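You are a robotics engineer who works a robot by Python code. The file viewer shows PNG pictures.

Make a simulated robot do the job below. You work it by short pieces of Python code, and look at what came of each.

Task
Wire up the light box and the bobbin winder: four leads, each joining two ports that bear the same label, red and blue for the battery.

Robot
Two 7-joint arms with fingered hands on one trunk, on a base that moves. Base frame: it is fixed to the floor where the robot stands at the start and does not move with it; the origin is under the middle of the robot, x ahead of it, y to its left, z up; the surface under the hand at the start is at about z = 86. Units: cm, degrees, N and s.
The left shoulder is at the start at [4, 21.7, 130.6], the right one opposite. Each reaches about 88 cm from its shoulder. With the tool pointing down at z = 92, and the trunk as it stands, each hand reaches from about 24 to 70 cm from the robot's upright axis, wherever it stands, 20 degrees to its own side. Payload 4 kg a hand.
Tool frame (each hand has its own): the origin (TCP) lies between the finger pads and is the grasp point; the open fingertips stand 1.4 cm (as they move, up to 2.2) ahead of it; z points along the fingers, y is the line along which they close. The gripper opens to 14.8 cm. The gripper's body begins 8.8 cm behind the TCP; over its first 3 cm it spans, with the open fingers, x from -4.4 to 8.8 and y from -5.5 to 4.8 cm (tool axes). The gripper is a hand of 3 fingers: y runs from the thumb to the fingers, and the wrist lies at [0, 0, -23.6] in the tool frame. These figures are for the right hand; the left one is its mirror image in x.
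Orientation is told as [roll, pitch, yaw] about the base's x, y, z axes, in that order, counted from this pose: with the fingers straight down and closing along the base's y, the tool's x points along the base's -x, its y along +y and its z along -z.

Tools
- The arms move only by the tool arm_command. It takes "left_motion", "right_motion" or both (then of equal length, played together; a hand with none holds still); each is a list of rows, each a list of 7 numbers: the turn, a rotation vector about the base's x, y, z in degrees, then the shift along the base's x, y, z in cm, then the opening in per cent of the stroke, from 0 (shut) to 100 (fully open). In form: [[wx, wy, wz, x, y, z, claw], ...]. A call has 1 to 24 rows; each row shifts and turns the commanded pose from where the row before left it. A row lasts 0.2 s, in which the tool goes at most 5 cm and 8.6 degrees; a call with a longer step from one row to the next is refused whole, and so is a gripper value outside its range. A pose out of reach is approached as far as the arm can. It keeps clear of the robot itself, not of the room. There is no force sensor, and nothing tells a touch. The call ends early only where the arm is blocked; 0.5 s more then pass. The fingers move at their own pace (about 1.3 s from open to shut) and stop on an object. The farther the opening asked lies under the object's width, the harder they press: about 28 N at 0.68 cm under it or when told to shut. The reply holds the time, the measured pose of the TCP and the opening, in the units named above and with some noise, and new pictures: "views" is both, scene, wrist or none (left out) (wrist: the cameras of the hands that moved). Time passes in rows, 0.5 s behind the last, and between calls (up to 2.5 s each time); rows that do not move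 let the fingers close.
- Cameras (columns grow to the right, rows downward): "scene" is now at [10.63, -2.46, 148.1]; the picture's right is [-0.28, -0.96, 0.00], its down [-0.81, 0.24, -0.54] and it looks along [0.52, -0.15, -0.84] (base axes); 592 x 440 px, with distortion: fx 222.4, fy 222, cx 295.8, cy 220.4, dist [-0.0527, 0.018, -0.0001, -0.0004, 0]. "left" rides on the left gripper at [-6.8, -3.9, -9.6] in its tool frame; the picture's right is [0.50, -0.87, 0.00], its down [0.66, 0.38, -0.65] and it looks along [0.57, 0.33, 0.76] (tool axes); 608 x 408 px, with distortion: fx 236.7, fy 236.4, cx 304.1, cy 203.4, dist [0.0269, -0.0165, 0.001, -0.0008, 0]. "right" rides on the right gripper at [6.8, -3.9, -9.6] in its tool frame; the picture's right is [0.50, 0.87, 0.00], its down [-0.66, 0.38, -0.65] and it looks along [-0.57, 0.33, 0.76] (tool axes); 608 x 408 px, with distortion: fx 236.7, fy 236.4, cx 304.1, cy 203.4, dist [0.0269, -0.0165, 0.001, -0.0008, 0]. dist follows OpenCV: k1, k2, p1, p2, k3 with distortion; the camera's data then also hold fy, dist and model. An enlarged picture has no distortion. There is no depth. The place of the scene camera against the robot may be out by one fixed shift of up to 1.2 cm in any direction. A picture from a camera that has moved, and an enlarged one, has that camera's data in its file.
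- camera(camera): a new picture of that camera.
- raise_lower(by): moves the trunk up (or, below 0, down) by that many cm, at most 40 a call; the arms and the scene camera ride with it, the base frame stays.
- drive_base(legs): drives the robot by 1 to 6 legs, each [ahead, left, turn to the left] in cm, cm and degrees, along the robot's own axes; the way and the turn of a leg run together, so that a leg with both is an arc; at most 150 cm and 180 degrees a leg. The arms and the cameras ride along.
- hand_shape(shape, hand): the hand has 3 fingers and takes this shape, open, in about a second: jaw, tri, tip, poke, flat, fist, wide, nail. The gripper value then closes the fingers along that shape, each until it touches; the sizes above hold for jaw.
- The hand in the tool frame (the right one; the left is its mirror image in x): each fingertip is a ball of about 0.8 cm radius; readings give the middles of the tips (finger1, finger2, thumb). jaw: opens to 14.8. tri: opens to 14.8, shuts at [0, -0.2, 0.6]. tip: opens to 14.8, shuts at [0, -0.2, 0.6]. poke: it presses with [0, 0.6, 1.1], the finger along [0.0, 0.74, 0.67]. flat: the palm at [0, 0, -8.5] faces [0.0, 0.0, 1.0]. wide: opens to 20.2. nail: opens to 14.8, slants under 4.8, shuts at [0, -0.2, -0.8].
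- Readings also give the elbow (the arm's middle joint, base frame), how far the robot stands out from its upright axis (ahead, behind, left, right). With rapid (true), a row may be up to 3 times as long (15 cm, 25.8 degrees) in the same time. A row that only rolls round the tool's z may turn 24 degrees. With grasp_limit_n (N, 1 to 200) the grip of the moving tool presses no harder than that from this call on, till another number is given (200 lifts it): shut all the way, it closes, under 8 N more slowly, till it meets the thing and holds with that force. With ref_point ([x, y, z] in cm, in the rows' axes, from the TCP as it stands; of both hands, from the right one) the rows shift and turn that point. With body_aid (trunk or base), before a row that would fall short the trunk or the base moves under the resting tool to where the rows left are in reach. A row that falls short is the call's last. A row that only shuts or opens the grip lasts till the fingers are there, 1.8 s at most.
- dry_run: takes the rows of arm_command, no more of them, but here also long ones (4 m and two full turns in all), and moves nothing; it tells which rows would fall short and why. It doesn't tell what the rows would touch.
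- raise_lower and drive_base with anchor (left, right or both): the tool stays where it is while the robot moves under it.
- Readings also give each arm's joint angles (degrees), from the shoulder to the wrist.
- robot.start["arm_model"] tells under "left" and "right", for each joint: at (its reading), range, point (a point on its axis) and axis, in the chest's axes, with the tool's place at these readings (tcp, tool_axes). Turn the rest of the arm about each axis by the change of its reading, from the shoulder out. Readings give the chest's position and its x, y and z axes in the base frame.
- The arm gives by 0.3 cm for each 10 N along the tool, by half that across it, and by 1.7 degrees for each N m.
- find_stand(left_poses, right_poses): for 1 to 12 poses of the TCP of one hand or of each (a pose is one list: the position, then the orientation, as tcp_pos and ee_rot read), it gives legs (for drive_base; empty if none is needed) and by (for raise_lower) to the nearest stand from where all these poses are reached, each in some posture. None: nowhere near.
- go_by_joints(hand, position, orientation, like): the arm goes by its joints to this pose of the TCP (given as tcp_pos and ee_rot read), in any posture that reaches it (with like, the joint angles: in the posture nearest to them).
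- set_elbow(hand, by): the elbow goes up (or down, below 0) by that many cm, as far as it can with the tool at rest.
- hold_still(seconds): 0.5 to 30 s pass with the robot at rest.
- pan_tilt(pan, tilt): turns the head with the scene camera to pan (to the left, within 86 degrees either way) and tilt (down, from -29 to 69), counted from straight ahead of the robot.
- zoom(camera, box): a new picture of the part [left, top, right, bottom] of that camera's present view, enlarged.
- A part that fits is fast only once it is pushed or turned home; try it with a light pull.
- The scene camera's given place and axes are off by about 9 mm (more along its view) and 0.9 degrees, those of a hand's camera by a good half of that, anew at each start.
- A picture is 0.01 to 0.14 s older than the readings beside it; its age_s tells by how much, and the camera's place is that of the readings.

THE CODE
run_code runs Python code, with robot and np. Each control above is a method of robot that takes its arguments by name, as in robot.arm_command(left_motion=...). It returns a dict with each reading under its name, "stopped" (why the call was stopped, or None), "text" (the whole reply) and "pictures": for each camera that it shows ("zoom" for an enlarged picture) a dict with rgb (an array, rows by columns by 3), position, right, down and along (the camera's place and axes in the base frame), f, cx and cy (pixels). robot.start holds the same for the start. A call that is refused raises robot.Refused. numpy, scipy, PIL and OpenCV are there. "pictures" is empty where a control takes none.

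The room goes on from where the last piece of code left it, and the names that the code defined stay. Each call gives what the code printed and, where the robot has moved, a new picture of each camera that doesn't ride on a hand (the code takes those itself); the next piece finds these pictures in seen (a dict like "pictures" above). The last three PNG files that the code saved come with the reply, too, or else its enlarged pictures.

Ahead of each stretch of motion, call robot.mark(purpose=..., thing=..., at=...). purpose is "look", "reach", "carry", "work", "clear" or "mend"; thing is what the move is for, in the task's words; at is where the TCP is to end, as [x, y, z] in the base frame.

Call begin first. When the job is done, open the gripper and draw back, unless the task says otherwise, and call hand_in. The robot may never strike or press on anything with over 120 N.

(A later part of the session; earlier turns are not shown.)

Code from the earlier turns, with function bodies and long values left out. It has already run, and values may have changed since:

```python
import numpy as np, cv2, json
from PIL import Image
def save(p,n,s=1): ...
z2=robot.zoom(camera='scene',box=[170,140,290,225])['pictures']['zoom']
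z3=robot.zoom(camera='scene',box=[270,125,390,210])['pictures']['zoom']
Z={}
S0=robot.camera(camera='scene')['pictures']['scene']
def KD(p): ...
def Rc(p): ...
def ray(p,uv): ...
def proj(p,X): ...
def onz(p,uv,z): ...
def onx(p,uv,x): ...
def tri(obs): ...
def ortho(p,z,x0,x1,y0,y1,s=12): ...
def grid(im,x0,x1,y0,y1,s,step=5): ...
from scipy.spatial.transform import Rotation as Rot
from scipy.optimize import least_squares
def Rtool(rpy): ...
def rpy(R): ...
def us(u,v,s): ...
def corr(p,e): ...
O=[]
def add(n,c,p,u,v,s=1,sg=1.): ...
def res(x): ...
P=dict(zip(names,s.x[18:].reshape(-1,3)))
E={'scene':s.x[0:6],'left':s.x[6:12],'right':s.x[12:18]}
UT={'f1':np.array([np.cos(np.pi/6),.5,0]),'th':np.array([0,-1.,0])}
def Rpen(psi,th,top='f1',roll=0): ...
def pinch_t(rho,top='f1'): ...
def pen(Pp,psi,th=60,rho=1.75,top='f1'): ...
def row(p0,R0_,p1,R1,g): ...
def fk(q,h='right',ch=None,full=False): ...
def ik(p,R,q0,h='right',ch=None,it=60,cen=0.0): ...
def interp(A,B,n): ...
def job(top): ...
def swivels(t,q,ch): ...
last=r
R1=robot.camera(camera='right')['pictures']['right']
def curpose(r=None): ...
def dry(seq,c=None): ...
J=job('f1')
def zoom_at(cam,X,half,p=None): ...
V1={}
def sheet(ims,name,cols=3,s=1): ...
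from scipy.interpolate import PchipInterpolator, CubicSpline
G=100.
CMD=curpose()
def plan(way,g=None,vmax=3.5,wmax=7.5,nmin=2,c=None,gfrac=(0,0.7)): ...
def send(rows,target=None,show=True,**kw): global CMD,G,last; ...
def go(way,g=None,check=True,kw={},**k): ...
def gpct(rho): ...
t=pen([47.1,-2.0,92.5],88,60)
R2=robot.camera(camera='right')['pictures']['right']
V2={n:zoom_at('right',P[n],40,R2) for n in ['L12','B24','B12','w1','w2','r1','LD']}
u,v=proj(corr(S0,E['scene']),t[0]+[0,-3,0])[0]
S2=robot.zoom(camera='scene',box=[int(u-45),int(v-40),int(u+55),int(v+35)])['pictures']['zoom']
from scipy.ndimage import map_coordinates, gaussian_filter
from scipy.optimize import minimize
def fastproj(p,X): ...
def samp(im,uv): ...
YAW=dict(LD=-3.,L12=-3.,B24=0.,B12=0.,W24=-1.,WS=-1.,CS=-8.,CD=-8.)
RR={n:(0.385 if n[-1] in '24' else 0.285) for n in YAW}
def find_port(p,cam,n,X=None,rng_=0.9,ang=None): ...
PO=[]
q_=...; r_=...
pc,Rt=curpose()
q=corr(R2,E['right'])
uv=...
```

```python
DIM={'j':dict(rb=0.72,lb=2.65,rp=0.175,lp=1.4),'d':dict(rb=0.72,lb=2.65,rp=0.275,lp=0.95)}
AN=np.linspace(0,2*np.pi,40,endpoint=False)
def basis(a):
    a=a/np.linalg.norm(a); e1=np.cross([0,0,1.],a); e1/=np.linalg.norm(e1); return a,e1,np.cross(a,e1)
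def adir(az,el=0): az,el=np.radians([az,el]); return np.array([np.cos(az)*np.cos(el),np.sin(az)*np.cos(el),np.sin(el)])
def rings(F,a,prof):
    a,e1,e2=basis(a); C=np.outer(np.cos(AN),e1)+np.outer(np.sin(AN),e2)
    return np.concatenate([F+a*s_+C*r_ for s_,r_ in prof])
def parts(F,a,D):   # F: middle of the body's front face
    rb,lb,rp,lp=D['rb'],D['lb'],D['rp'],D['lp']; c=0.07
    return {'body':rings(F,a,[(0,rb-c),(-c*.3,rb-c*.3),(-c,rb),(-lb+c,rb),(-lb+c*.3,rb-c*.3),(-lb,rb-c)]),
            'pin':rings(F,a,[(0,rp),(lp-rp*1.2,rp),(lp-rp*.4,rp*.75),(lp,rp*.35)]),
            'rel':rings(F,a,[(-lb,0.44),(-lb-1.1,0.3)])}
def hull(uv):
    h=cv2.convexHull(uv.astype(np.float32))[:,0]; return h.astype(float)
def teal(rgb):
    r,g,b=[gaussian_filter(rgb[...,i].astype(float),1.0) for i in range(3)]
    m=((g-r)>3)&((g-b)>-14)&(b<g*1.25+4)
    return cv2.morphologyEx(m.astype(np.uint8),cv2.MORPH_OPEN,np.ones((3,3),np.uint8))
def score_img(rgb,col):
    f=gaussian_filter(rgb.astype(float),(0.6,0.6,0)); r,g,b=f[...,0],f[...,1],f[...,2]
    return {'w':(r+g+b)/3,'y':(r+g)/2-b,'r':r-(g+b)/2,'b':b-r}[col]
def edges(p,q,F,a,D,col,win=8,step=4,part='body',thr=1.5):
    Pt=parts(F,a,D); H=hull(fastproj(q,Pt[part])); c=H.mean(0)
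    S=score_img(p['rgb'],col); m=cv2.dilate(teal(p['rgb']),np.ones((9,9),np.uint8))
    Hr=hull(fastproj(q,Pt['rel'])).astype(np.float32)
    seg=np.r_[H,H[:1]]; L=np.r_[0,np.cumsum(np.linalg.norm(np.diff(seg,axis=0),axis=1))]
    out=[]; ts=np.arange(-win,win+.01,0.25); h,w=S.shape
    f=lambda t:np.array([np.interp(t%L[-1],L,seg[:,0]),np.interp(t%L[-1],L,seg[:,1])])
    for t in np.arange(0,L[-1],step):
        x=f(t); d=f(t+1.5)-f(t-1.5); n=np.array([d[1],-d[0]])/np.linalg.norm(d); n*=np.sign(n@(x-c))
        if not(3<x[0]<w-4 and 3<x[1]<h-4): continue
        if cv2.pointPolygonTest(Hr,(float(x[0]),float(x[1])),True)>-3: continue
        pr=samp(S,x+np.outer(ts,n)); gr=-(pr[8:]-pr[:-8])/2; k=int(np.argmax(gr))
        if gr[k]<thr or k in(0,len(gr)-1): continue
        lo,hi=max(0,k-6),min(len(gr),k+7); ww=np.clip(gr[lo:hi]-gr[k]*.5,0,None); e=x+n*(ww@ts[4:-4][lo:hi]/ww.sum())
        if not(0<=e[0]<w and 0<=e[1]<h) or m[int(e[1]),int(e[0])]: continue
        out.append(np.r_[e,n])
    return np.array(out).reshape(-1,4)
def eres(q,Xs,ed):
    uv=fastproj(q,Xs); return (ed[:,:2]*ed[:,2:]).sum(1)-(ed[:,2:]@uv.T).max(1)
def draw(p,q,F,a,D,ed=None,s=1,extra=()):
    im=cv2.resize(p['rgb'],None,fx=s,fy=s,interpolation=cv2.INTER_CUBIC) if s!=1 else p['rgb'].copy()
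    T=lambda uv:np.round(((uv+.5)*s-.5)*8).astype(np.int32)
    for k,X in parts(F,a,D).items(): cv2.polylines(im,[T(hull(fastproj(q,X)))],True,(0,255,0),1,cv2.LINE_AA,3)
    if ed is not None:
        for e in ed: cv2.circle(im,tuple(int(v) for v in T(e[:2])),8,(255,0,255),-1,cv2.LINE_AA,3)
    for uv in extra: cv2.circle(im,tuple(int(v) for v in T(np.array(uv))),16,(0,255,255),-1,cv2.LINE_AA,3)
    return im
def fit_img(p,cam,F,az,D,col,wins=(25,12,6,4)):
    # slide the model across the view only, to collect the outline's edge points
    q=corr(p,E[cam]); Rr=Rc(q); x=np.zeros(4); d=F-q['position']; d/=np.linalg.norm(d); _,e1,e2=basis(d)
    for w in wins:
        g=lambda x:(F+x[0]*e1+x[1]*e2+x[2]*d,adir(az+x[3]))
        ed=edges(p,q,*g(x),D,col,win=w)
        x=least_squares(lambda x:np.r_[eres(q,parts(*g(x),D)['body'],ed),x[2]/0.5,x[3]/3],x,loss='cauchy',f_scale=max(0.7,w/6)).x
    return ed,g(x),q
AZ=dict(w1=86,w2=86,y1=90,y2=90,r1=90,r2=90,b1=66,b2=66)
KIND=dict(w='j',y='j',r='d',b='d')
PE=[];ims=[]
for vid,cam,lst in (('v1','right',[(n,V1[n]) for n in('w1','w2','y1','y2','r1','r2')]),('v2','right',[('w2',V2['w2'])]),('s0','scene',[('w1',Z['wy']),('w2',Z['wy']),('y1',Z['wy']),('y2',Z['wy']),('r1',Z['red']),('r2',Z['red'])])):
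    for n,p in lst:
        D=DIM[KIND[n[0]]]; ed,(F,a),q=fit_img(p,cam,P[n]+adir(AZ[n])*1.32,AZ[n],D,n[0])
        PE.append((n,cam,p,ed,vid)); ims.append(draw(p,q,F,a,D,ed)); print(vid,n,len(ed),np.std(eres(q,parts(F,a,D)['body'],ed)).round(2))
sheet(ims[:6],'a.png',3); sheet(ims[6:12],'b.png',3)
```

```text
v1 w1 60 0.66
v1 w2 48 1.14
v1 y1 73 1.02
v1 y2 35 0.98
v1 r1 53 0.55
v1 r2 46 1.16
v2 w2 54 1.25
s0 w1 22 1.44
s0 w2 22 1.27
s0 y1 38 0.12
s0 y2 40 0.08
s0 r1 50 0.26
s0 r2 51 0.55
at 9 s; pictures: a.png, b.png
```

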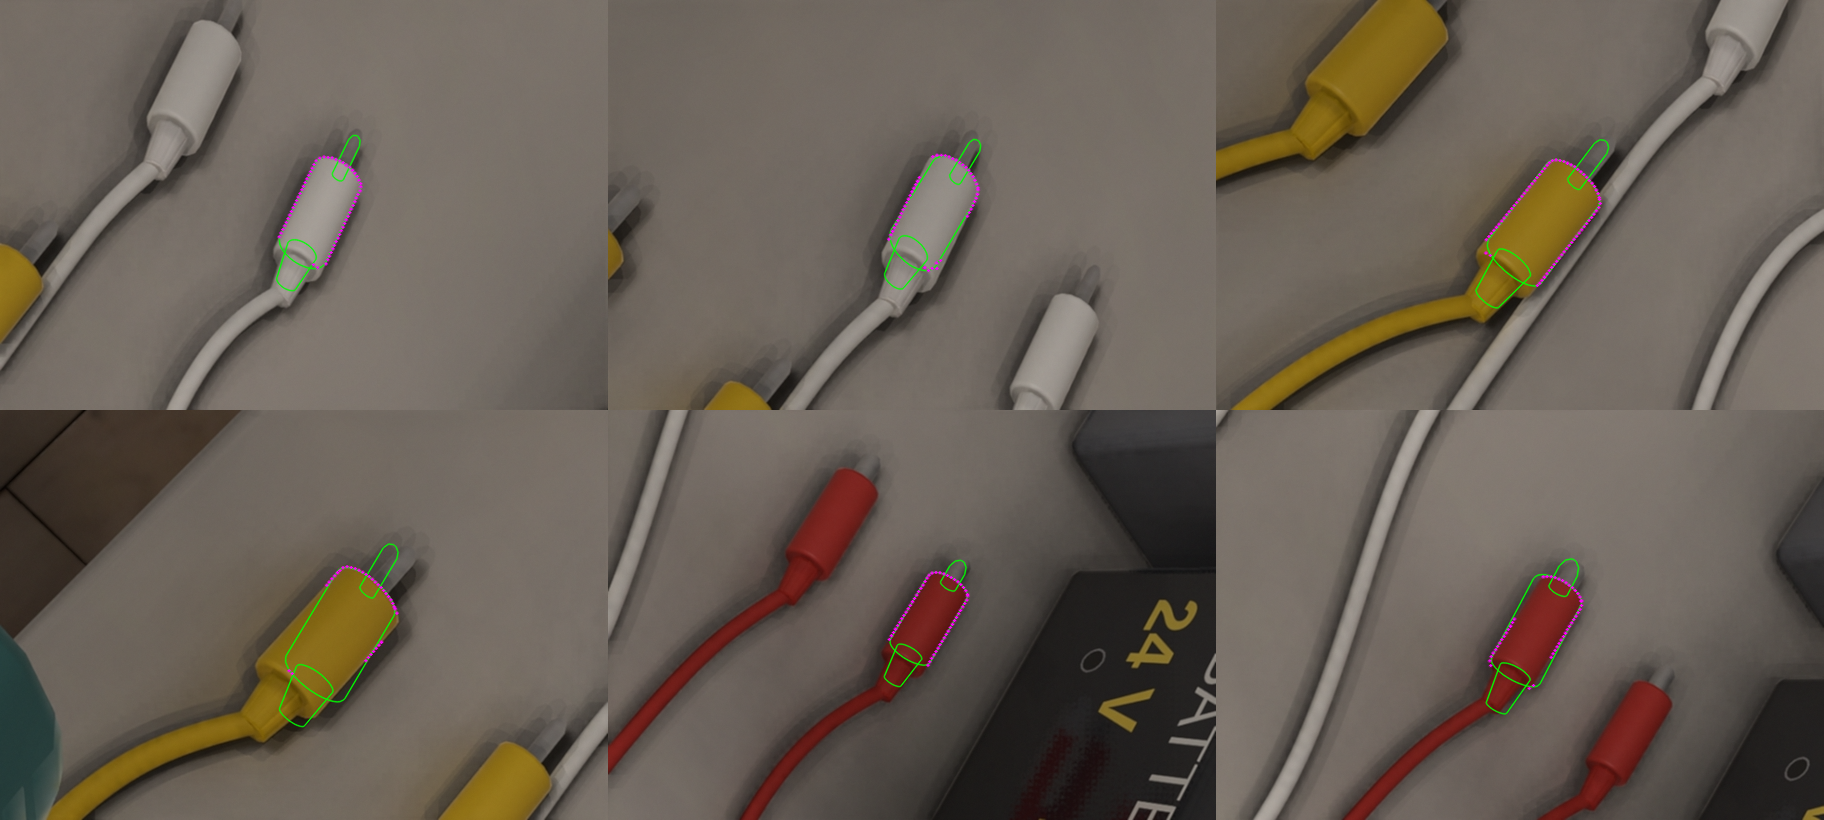

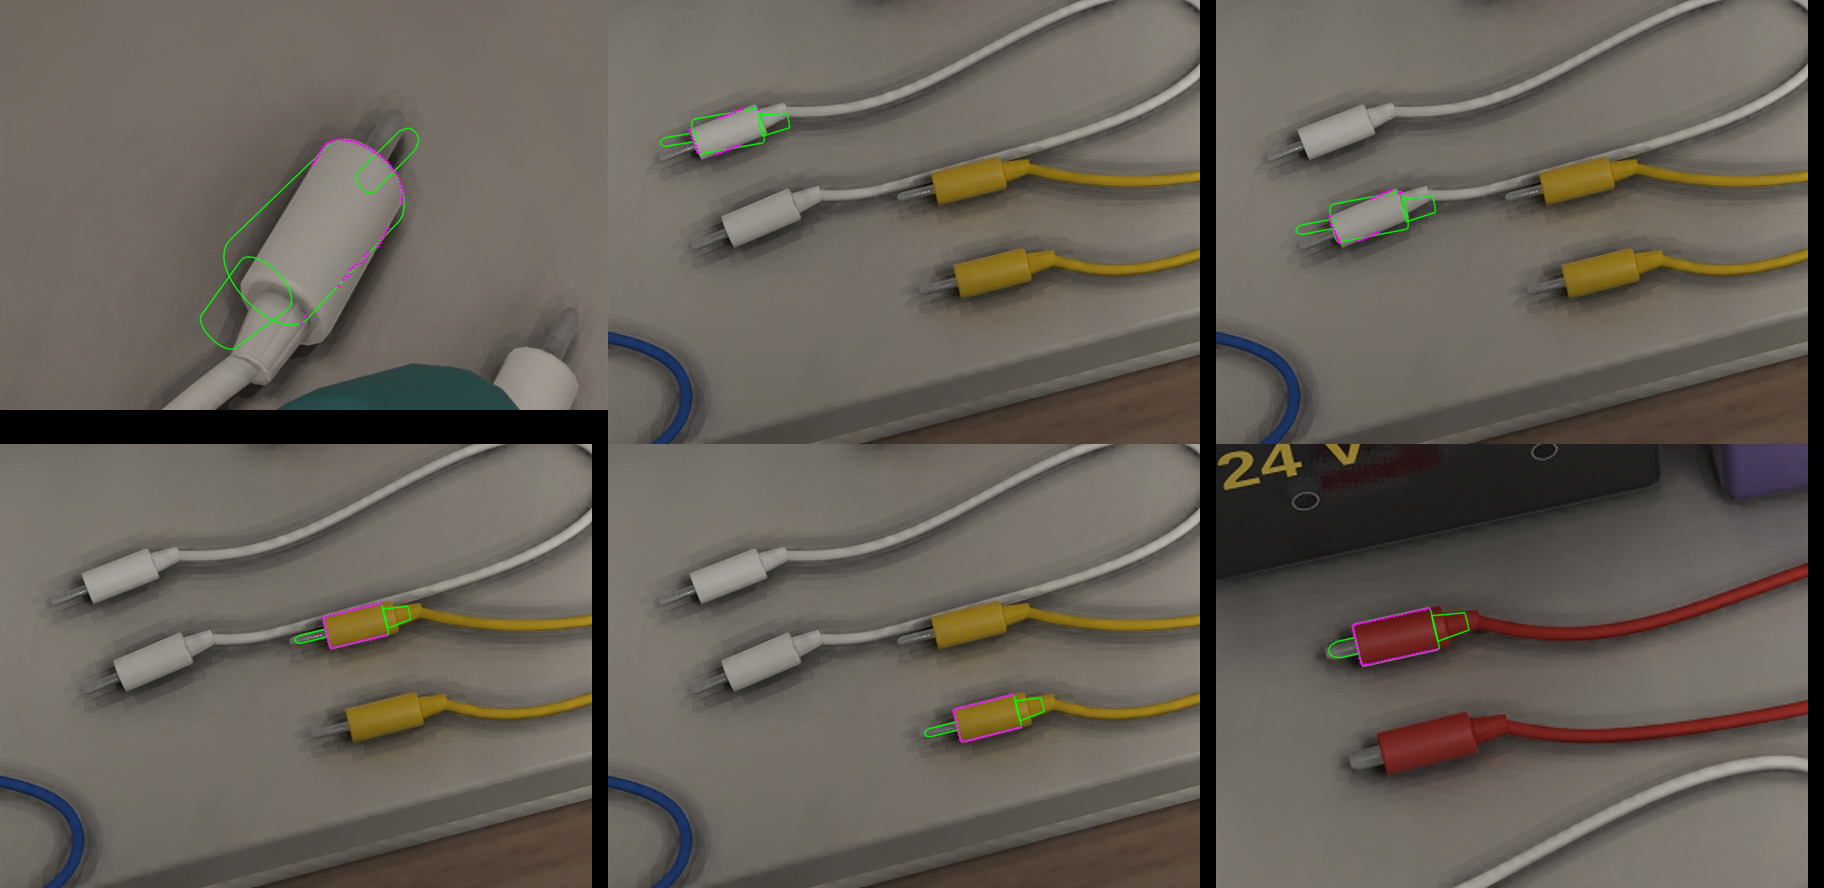

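```python
DIM={'j':dict(rb=0.70,lb=3.0,rp=0.175,lp=1.5),'d':dict(rb=0.70,lb=3.0,rp=0.275,lp=1.0)}
def outline(q,F,a,D,n=60):
    Pt=parts(F,a,D); H=hull(fastproj(q,Pt['body'])); seg=np.r_[H,H[:1]]; L=np.r_[0,np.cumsum(np.linalg.norm(np.diff(seg,axis=0),axis=1))]
    t=np.linspace(0,L[-1],n,endpoint=False); f=lambda t:np.c_[np.interp(t%L[-1],L,seg[:,0]),np.interp(t%L[-1],L,seg[:,1])]
    x=f(t); d=f(t+1.5)-f(t-1.5); nn=np.c_[d[:,1],-d[:,0]]/np.linalg.norm(d,axis=1)[:,None]; nn*=np.sign(((x-H.mean(0))*nn).sum(1))[:,None]
    return x,nn
def coarse(p,q,F,az,D,col,daz=range(-15,16,3),rad=45,el=0):
    S=gaussian_filter(score_img(p['rgb'],col),1.5); m=1-cv2.dilate(teal(p['rgb']),np.ones((7,7),np.uint8)).astype(float)
    gy,gx=np.gradient(S); gx*=m; gy*=m; best=None; C=F-adir(az,el)*1.5
    sh=np.stack(np.meshgrid(np.arange(-rad,rad+1,2.),np.arange(-rad,rad+1,2.)),-1).reshape(-1,1,2)
    for da in daz:
        a=adir(az+da,el); x,nn=outline(q,C+a*1.5,a,D)
        U=x[None]+sh; v=-(samp(gx,U)*nn[:,0]+samp(gy,U)*nn[:,1]); v=np.sqrt(np.clip(v,0,None)).mean(1); k=v.argmax()
        if best is None or v[k]>best[0]: best=(v[k],da,sh[k,0])
    o,d=ray(q,fastproj(q,C)[0]+best[2]); return o,d,az+best[1]
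def fit_img(p,cam,F,az,D,col,wins=(7,5,3),**k):
    q=corr(p,E[cam]); o,d,az2=coarse(p,q,F,az,D,col,**k); C=o+d*np.linalg.norm(F-adir(az)*1.5-o); az=az2; F=C+adir(az)*1.5
    x=np.zeros(4); _,e1,e2=basis(d); g=lambda x:(F+x[0]*e1+x[1]*e2+x[2]*d,adir(az+x[3]))
    for w in wins:
        ed=edges(p,q,*g(x),D,col,win=w)
        x=least_squares(lambda x:np.r_[eres(q,parts(*g(x),D)['body'],ed),x[2]/0.5,x[3]/3],x,loss='cauchy',f_scale=0.7).x
    return ed,g(x),q
AZ=dict(w1=95,w2=95,y1=90,y2=90,r1=90,r2=90,b1=66,b2=66)
PE=[];ims=[]
for vid,cam,lst in (('v1','right',[(n,V1[n]) for n in('w1','w2','y1','y2','r1','r2')]),('v2','right',[('w2',V2['w2']),('w1',V2['w1'])]),('s0','scene',[('w1',Z['wy']),('w2',Z['wy']),('y1',Z['wy']),('y2',Z['wy']),('r1',Z['red']),('r2',Z['red']),('b1',Z['blue']),('b2',Z['blue'])])):
    for n,p in lst:
        D=DIM[KIND[n[0]]]; ed,(F,a),q=fit_img(p,cam,P[n]+adir(AZ[n])*1.5,AZ[n],D,n[0])
        PE.append((n,cam,p,ed,vid)); ims.append(draw(p,q,F,a,D,ed)); print(vid,n,len(ed),np.std(eres(q,parts(F,a,D)['body'],ed)).round(2),np.degrees(np.arctan2(a[1],a[0])).round(1))
sheet(ims[:6],'a.png',3); sheet([ims[i] for i in(6,7,8,9,12,14)],'b.png',3)
```

```text
v1 w1 39 0.68 101.0
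v1 w2 41 0.55 101.0
v1 y1 32 0.68 93.0
v1 y2 49 0.49 90.0
v1 r1 35 0.4 90.0
v1 r2 37 0.66 92.5
v2 w2 47 0.82 101.0
v2 w1 48 0.31 98.8
s0 w1 27 0.33 100.4
s0 w2 28 0.43 100.4
s0 y1 27 0.31 89.1
s0 y2 27 0.1 89.9
s0 r1 23 0.81 102.0
s0 r2 22 0.82 101.9
s0 b1 35 0.79 63.0
s0 b2 35 0.36 66.0
at 9 s; pictures: a.png, b.png
```

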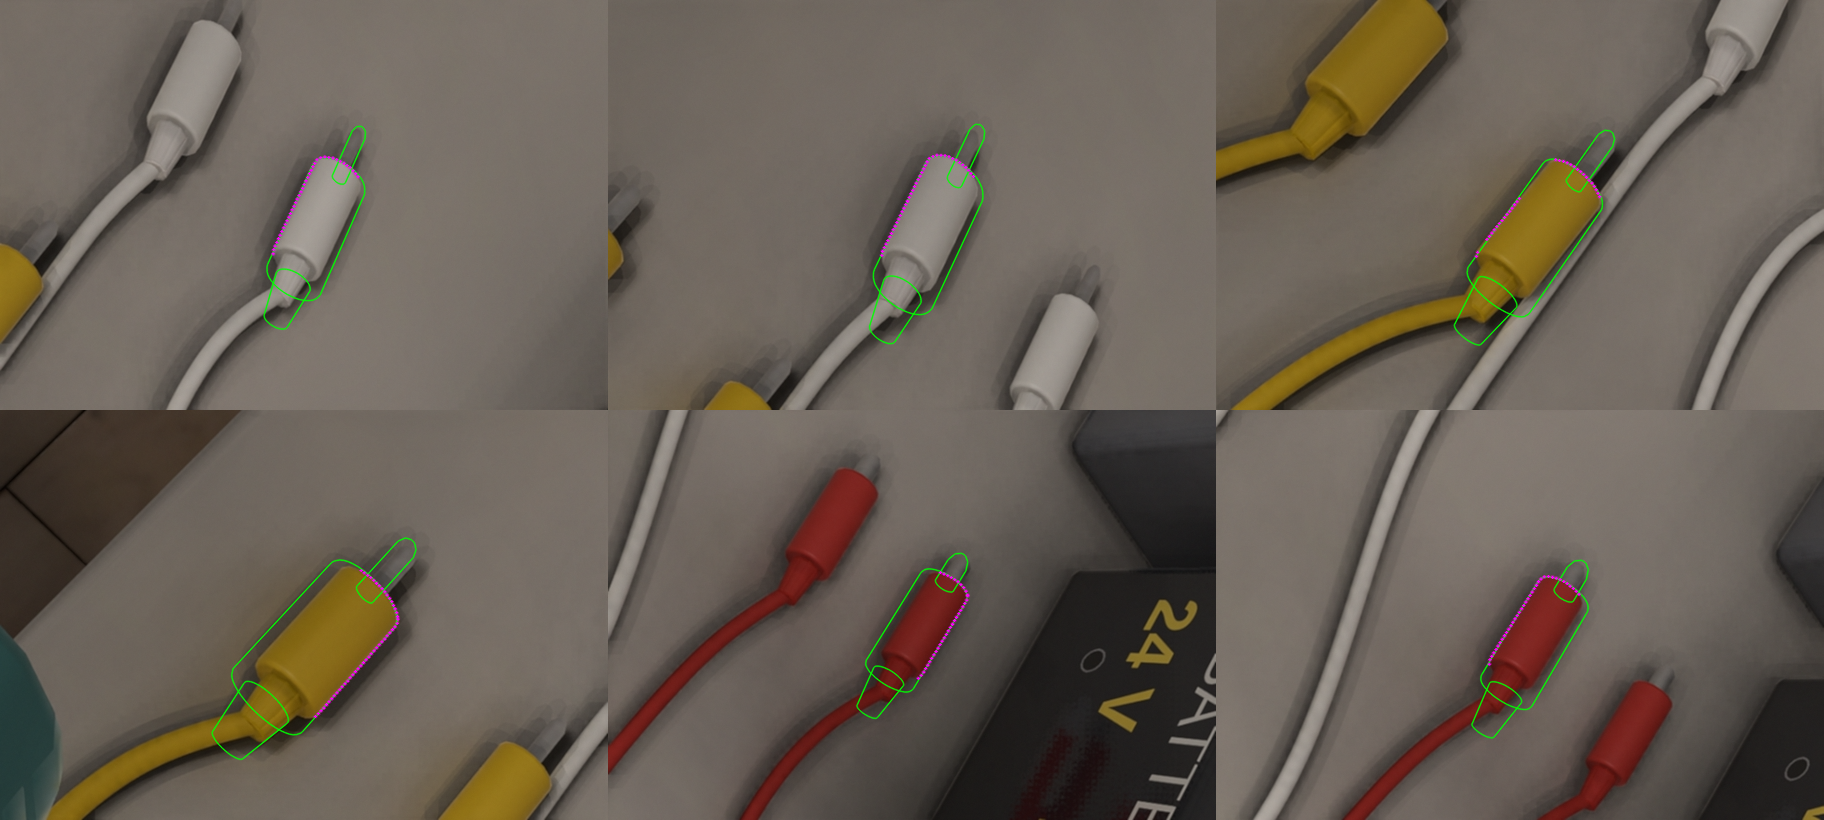

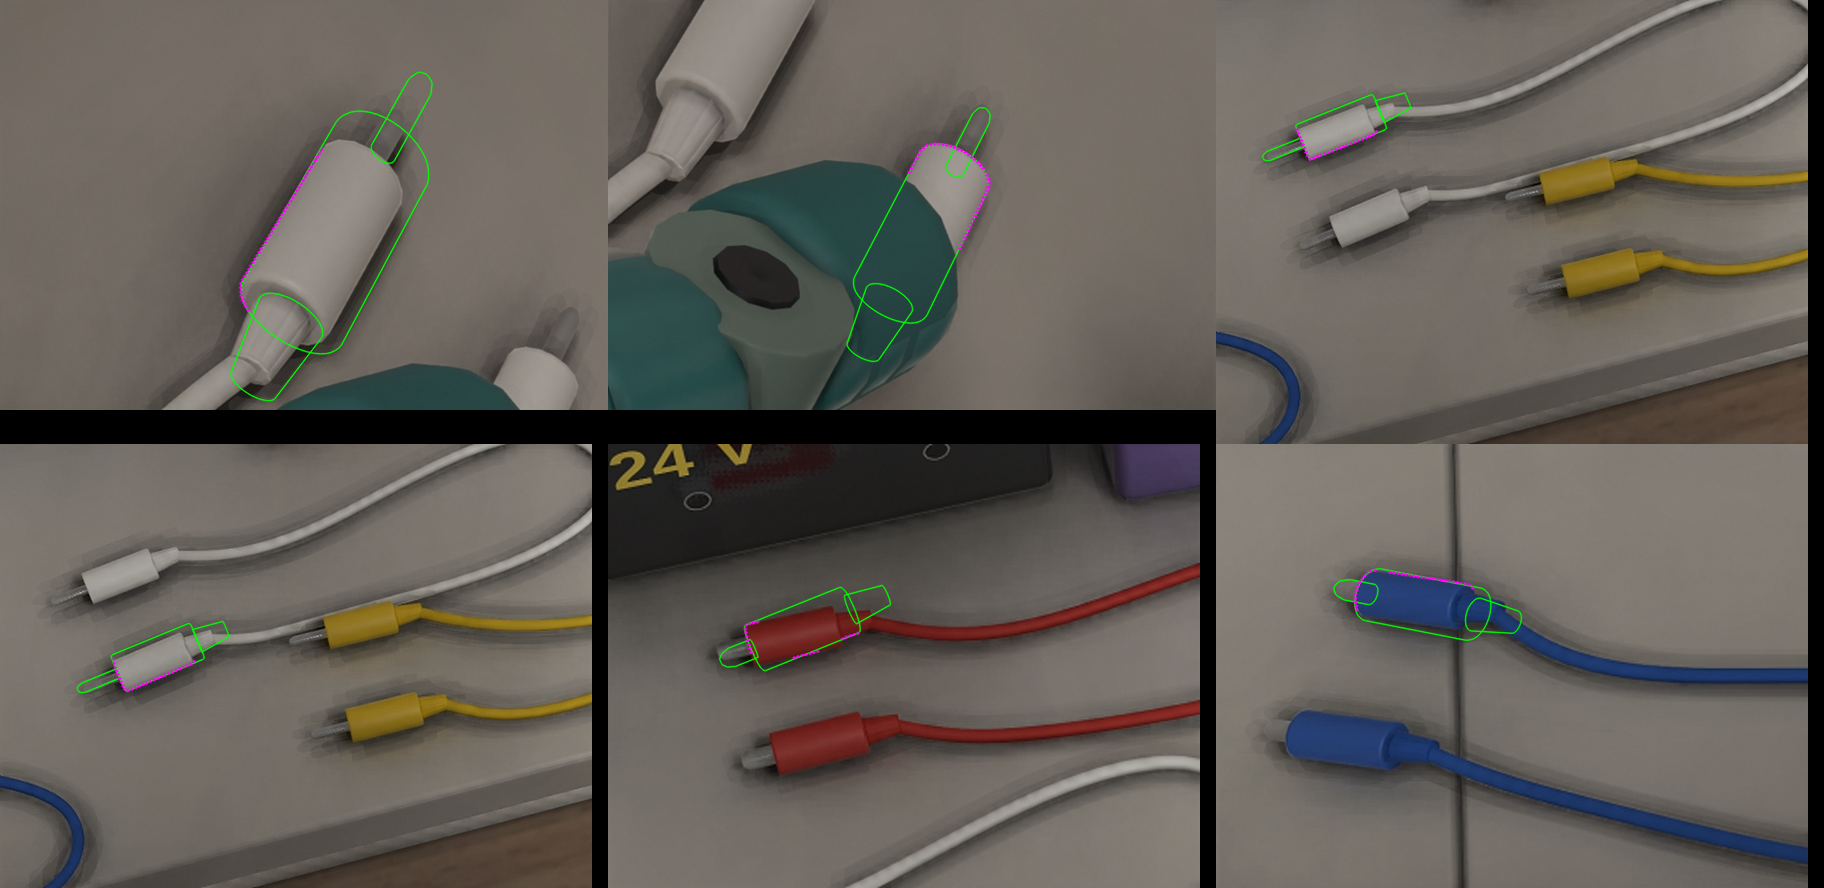

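```python
DIM={'j':dict(rb=0.62,lb=2.6,rp=0.175,lp=1.4),'d':dict(rb=0.62,lb=2.6,rp=0.275,lp=0.95)}
def coarse(p,q,F,az,D,col,daz=range(-12,13,3),rad=45,el=0):
    S=gaussian_filter(score_img(p['rgb'],col),1.5); m=1-cv2.dilate(teal(p['rgb']),np.ones((7,7),np.uint8)).astype(float)
    gy,gx=np.gradient(S); gx*=m; gy*=m; best=None; hl=D['lb']/2; C=F-adir(az,el)*hl
    sh=np.stack(np.meshgrid(np.arange(-rad,rad+1,2.),np.arange(-rad,rad+1,2.)),-1).reshape(-1,1,2)
    for da in daz:
        a=adir(az+da,el); x,nn=outline(q,C+a*hl,a,D)
        U=x[None]+sh; v=-(samp(gx,U)*nn[:,0]+samp(gy,U)*nn[:,1]); v=np.sqrt(np.clip(v,0,None)).mean(1); k=v.argmax()
        if best is None or v[k]>best[0]: best=(v[k],da,sh[k,0])
    o,d=ray(q,fastproj(q,C)[0]+best[2]); return o,d,az+best[1]
def fit_img(p,cam,F,az,D,col,wins=(9,6,4),**k):
    hl=D['lb']/2
    q=corr(p,E[cam]); o,d,az2=coarse(p,q,F,az,D,col,**k); C=o+d*np.linalg.norm(F-adir(az)*hl-o); az=az2; F=C+adir(az)*hl
    x=np.zeros(4); _,e1,e2=basis(d); g=lambda x:(F+x[0]*e1+x[1]*e2+x[2]*d,adir(az+x[3]))
    for w in wins:
        ed=edges(p,q,*g(x),D,col,win=w)
        x=least_squares(lambda x:np.r_[eres(q,parts(*g(x),D)['body'],ed),x[2]/0.5,x[3]/3],x,loss='soft_l1',f_scale=0.7).x
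    return ed,g(x),q
AZ=dict(w1=100,w2=100,y1=90,y2=90,r1=90,r2=90,b1=65,b2=65)
PE=[];ims=[]
for vid,cam,lst in (('v1','right',[(n,V1[n]) for n in('w1','w2','y1','y2','r1','r2')]),('v2','right',[('w2',V2['w2']),('w1',V2['w1'])]),('s0','scene',[('w1',Z['wy']),('w2',Z['wy']),('y1',Z['wy']),('y2',Z['wy']),('r1',Z['red']),('r2',Z['red']),('b1',Z['blue']),('b2',Z['blue'])])):
    for n,p in lst:
        D=DIM[KIND[n[0]]]; ed,(F,a),q=fit_img(p,cam,P[n]+adir(AZ[n])*1.3,AZ[n],D,n[0])
        PE.append((n,cam,p,ed,vid)); ims.append(draw(p,q,F,a,D,ed)); print(vid,n,len(ed),np.std(eres(q,parts(F,a,D)['body'],ed)).round(2),np.degrees(np.arctan2(a[1],a[0])).round(1))
sheet([ims[i] for i in(0,2,4,6,8,12)],'b.png',3)
PL={n:(P[n]+adir(AZ[n])*1.3,AZ[n]) for n in AZ}
def bundle(PO,PE,sp=0.04,sr=0.08):
    pn=sorted({o[0] for o in PO}); qn=sorted({o[0] for o in PE}); vn=sorted({o[4] for o in PO}|{o[4] for o in PE})
    x0=np.r_[E['right'],E['scene'],[DIM['j']['rb'],DIM['j']['lb'],DIM['d']['rb'],DIM['d']['lb']],np.ravel([P[n] for n in pn]),np.ravel([np.r_[PL[n][0],PL[n][1]] for n in qn]),np.zeros(6*len(vn))]
    def un(x):
        i=16; Pp=dict(zip(pn,x[i:i+3*len(pn)].reshape(-1,3))); i+=3*len(pn); Q=dict(zip(qn,x[i:i+4*len(qn)].reshape(-1,4))); i+=4*len(qn)
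        return {'right':x[:6],'scene':x[6:12]},{'j':dict(DIM['j'],rb=x[12],lb=x[13]),'d':dict(DIM['d'],rb=x[14],lb=x[15])},Pp,Q,dict(zip(vn,x[i:].reshape(-1,6)))
    def rs(x):
        Ee,Dd,Pp,Q,Vv=un(x); r=[]
        for n,cam,p,uv,vid in PO: r+=list((fastproj(corr(p,Ee[cam]+Vv[vid]),Pp[n])[0]-uv)/(1.0 if vid=='v0' else 0.6))
        for n,cam,p,ed,vid in PE: r+=list(eres(corr(p,Ee[cam]+Vv[vid]),parts(Q[n][:3],adir(Q[n][3]),Dd[KIND[n[0]]])['body'],ed)/2.0)
        r+=list(x[:3]/.3)+list(x[3:6]/.35)+list(x[6:9]/1.)+list(x[9:12]/.7)
        for v in Vv.values(): r+=list(v[:3]/sp)+list(v[3:]/sr)
        zs=np.array([Q[n][2] for n in qn]); r+=list((zs-zs.mean())/0.03)
        zp=np.array([Pp[n][2] for n in pn]); r+=list((zp-zp.mean())/0.3)
        return np.array(r)
    s_=least_squares(rs,x0,loss='soft_l1'); cov=np.linalg.pinv(s_.jac.T@s_.jac); sd=np.sqrt(np.diag(cov))
    return un(s_.x),un(sd),rs(s_.x)
(Ee,Dd,Pp,Q,Vv),sd,rr=bundle(PO,PE)
print(Ee,'\n',sd[0],'\n',Dd)
for n in Pp: print(n,Pp[n],sd[2][n])
for n in Q: print(n,Q[n],sd[3][n])
print(Vv); print(rr[:2*len(PO)])
```

```text
v1 w1 69 0.22 100.0
v1 w2 77 0.2 100.5
v1 y1 82 0.26 90.0
v1 y2 91 0.24 90.0
v1 r1 60 0.34 90.0
v1 r2 65 0.59 90.0
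v2 w2 119 0.28 100.4
v2 w1 47 0.5 97.6
s0 w1 43 0.15 100.0
s0 w2 46 0.32 100.0
s0 y1 42 0.12 90.0
s0 y2 44 0.12 90.0
s0 r1 56 0.24 90.0
s0 r2 59 0.48 90.0
s0 b1 65 0.42 65.0
s0 b2 66 0.71 65.0
{'right': array([ 0.08,  0.28,  0.27, -0.65, -0.59, -0.68]), 'scene': array([ 0.95,  0.77, -0.32, -0.74,  0.24, -0.39])} 
 {'right': array([0.19, 0.16, 0.37, 0.21, 0.2 , 0.28]), 'scene': array([0.39, 0.36, 0.33, 0.28, 0.27, 0.27])} 
 {'j': {'rb': np.float64(0.6082374514011378), 'lb': np.float64(2.601650752050568), 'rp': 0.175, 'lp': 1.4}, 'd': {'rb': np.float64(0.5938294457074935), 'lb': np.float64(2.5964567428697345), 'rp': 0.275, 'lp': 0.95}}
B12 [60.08 -9.91 89.5 ] [0.28 0.16 0.36]
B24 [60.04 -2.96 89.59] [0.27 0.16 0.34]
CD [ 57.69 -43.86  89.71] [0.38 0.22 0.43]
CS [ 58.96 -36.61  89.6 ] [0.34 0.18 0.4 ]
L12 [57.81  7.48 89.56] [0.27 0.19 0.33]
LD [58.22 15.48 89.49] [0.27 0.23 0.33]
W24 [ 58.71 -18.97  89.52] [0.29 0.15 0.37]
WS [ 58.43 -26.98  89.49] [0.3  0.16 0.38]
b1 [47.23 22.91 87.18 65.07] [0.29 0.27 0.35 0.52]
b2 [43.64 24.6  87.18 65.17] [0.29 0.28 0.35 0.52]
r1 [56.43 -3.38 87.18 89.83] [0.26 0.17 0.35 0.46]
r2 [52.54 -3.34 87.18 90.43] [0.25 0.17 0.35 0.48]
w1 [47.21  4.36 87.17 98.93] [0.25 0.2  0.35 0.38]
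w2 [43.27  3.77 87.2  99.39] [0.24 0.2  0.34 0.34]
y1 [42.96 -3.81 87.17 89.8 ] [0.24 0.19 0.35 0.38]
y2 [39.06 -3.8  87.18 89.84] [0.24 0.2  0.35 0.35]
{'s0': array([ 0.  ,  0.  , -0.  , -0.01,  0.  , -0.01]), 'v0': array([ 0.  ,  0.  , -0.  ,  0.01,  0.01, -0.04]), 'v1': array([-0.03,  0.  , -0.  , -0.06, -0.01,  0.02]), 'v2': array([ 0.03, -0.  ,  0.01,  0.02, -0.01, -0.01])}
[ 1.33 -0.05  0.44  0.15  0.15  0.14  0.13 -0.02  0.04  0.08 -0.45 -0.07 -0.18 -0.17  0.24  0.11  0.15  0.59  0.67  0.04  0.9  -0.    0.03  0.45
  0.27  0.25 -0.02  0.32  0.07  0.22 -0.08  0.16 -0.28  0.09 -0.16  0.5   0.17  0.24 -0.19 -0.14  0.4  -0.22  0.63  0.12 -0.17 -1.06]
at 9 s; pictures: b.png
```

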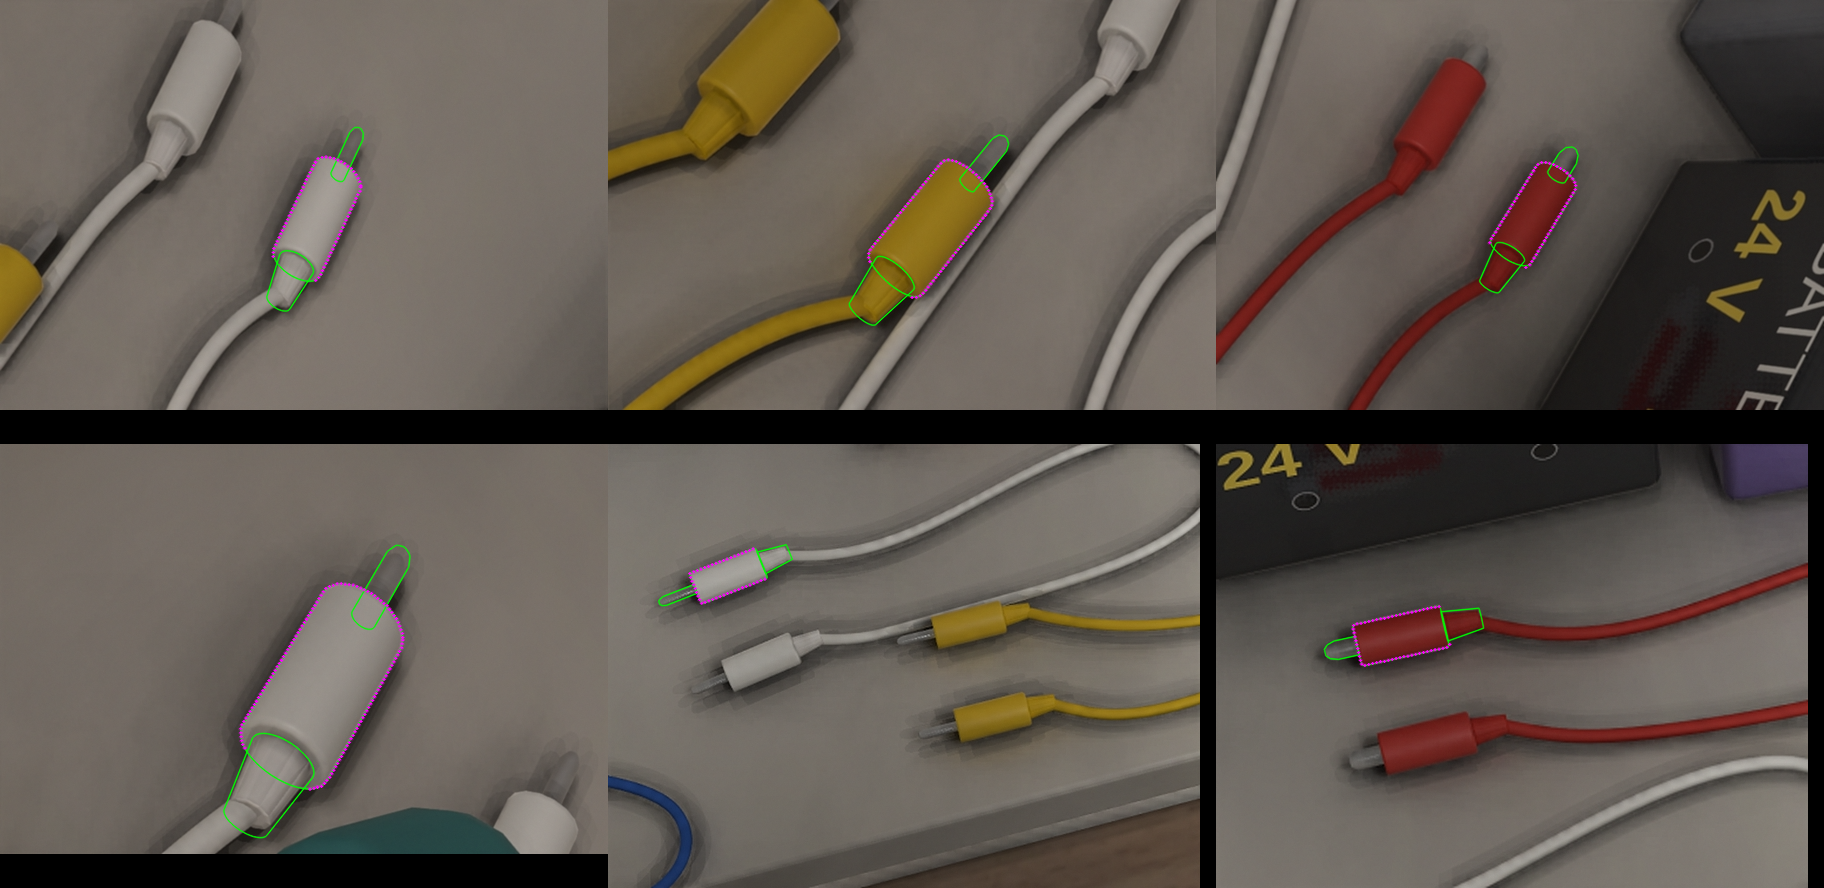

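```python
E['right']=Ee['right'].copy(); E['scene']=Ee['scene'].copy(); P.update({k:v.copy() for k,v in Pp.items()}); PL.update({n:(Q[n][:3].copy(),Q[n][3]) for n in Q})
for k in DIM: DIM[k].update(rb=0.6,lb=2.6)
SPH=np.array([[np.cos(a)*np.cos(b),np.sin(a)*np.cos(b),np.sin(b)] for a in np.linspace(0,2*np.pi,40,endpoint=False) for b in np.linspace(-1.5,1.5,21)])
def tipsW(r=None):
    r=r or last; pc,Rt=curpose(r); return np.array(r['right_fingertips'])@Rt.T+pc
def drawballs(im,q,T,s=1,rad=0.8,col=(255,255,0)):
    for c in T: cv2.polylines(im,[np.round(((hull(fastproj(q,c+SPH*rad))+.5)*s-.5)*8).astype(np.int32)],True,col,1,cv2.LINE_AA,3)
    return im
ZT=robot.zoom(camera='right',box=[205,115,415,257])['pictures']['zoom']
im=cv2.resize(ZT['rgb'],None,fx=2,fy=2,interpolation=cv2.INTER_CUBIC)
drawballs(im,corr(ZT,E['right']),tipsW(),2); drawballs(im,ZT,tipsW(),2,col=(255,0,0)); Image.fromarray(im).save('a.png')
im=cv2.resize(R1['rgb'],None,fx=2,fy=2,interpolation=cv2.INTER_CUBIC)
r1_={'right_tcp_pos':[44.1,-15.04,107.0],'right_ee_rot':[32.8,43.1,-54.8],'right_fingertips':[[7.1,4.1,.6],[-7.1,4.1,.6],[0,-8.2,.6]]}
drawballs(im,corr(R1,E['right']),tipsW(r1_),2); drawballs(im,R1,tipsW(r1_),2,col=(255,0,0)); Image.fromarray(im).save('b.png')
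im=cv2.resize(S2['rgb'],None,fx=2,fy=2,interpolation=cv2.INTER_CUBIC); drawballs(im,corr(S2,E['scene']),tipsW(),2); Image.fromarray(im).save('c.png')
pc,Rt=curpose(); print(Rt.T@(R2['position']-pc), np.round(Rc(R2)@Rt,4).tolist())
```

```text
[ 6.79 -3.83 -9.59] [[0.5007, 0.8656, -0.0], [-0.6571, 0.38, -0.651], [-0.5635, 0.326, 0.7591]]
at 9 s; pictures: a.png, b.png, c.png
```

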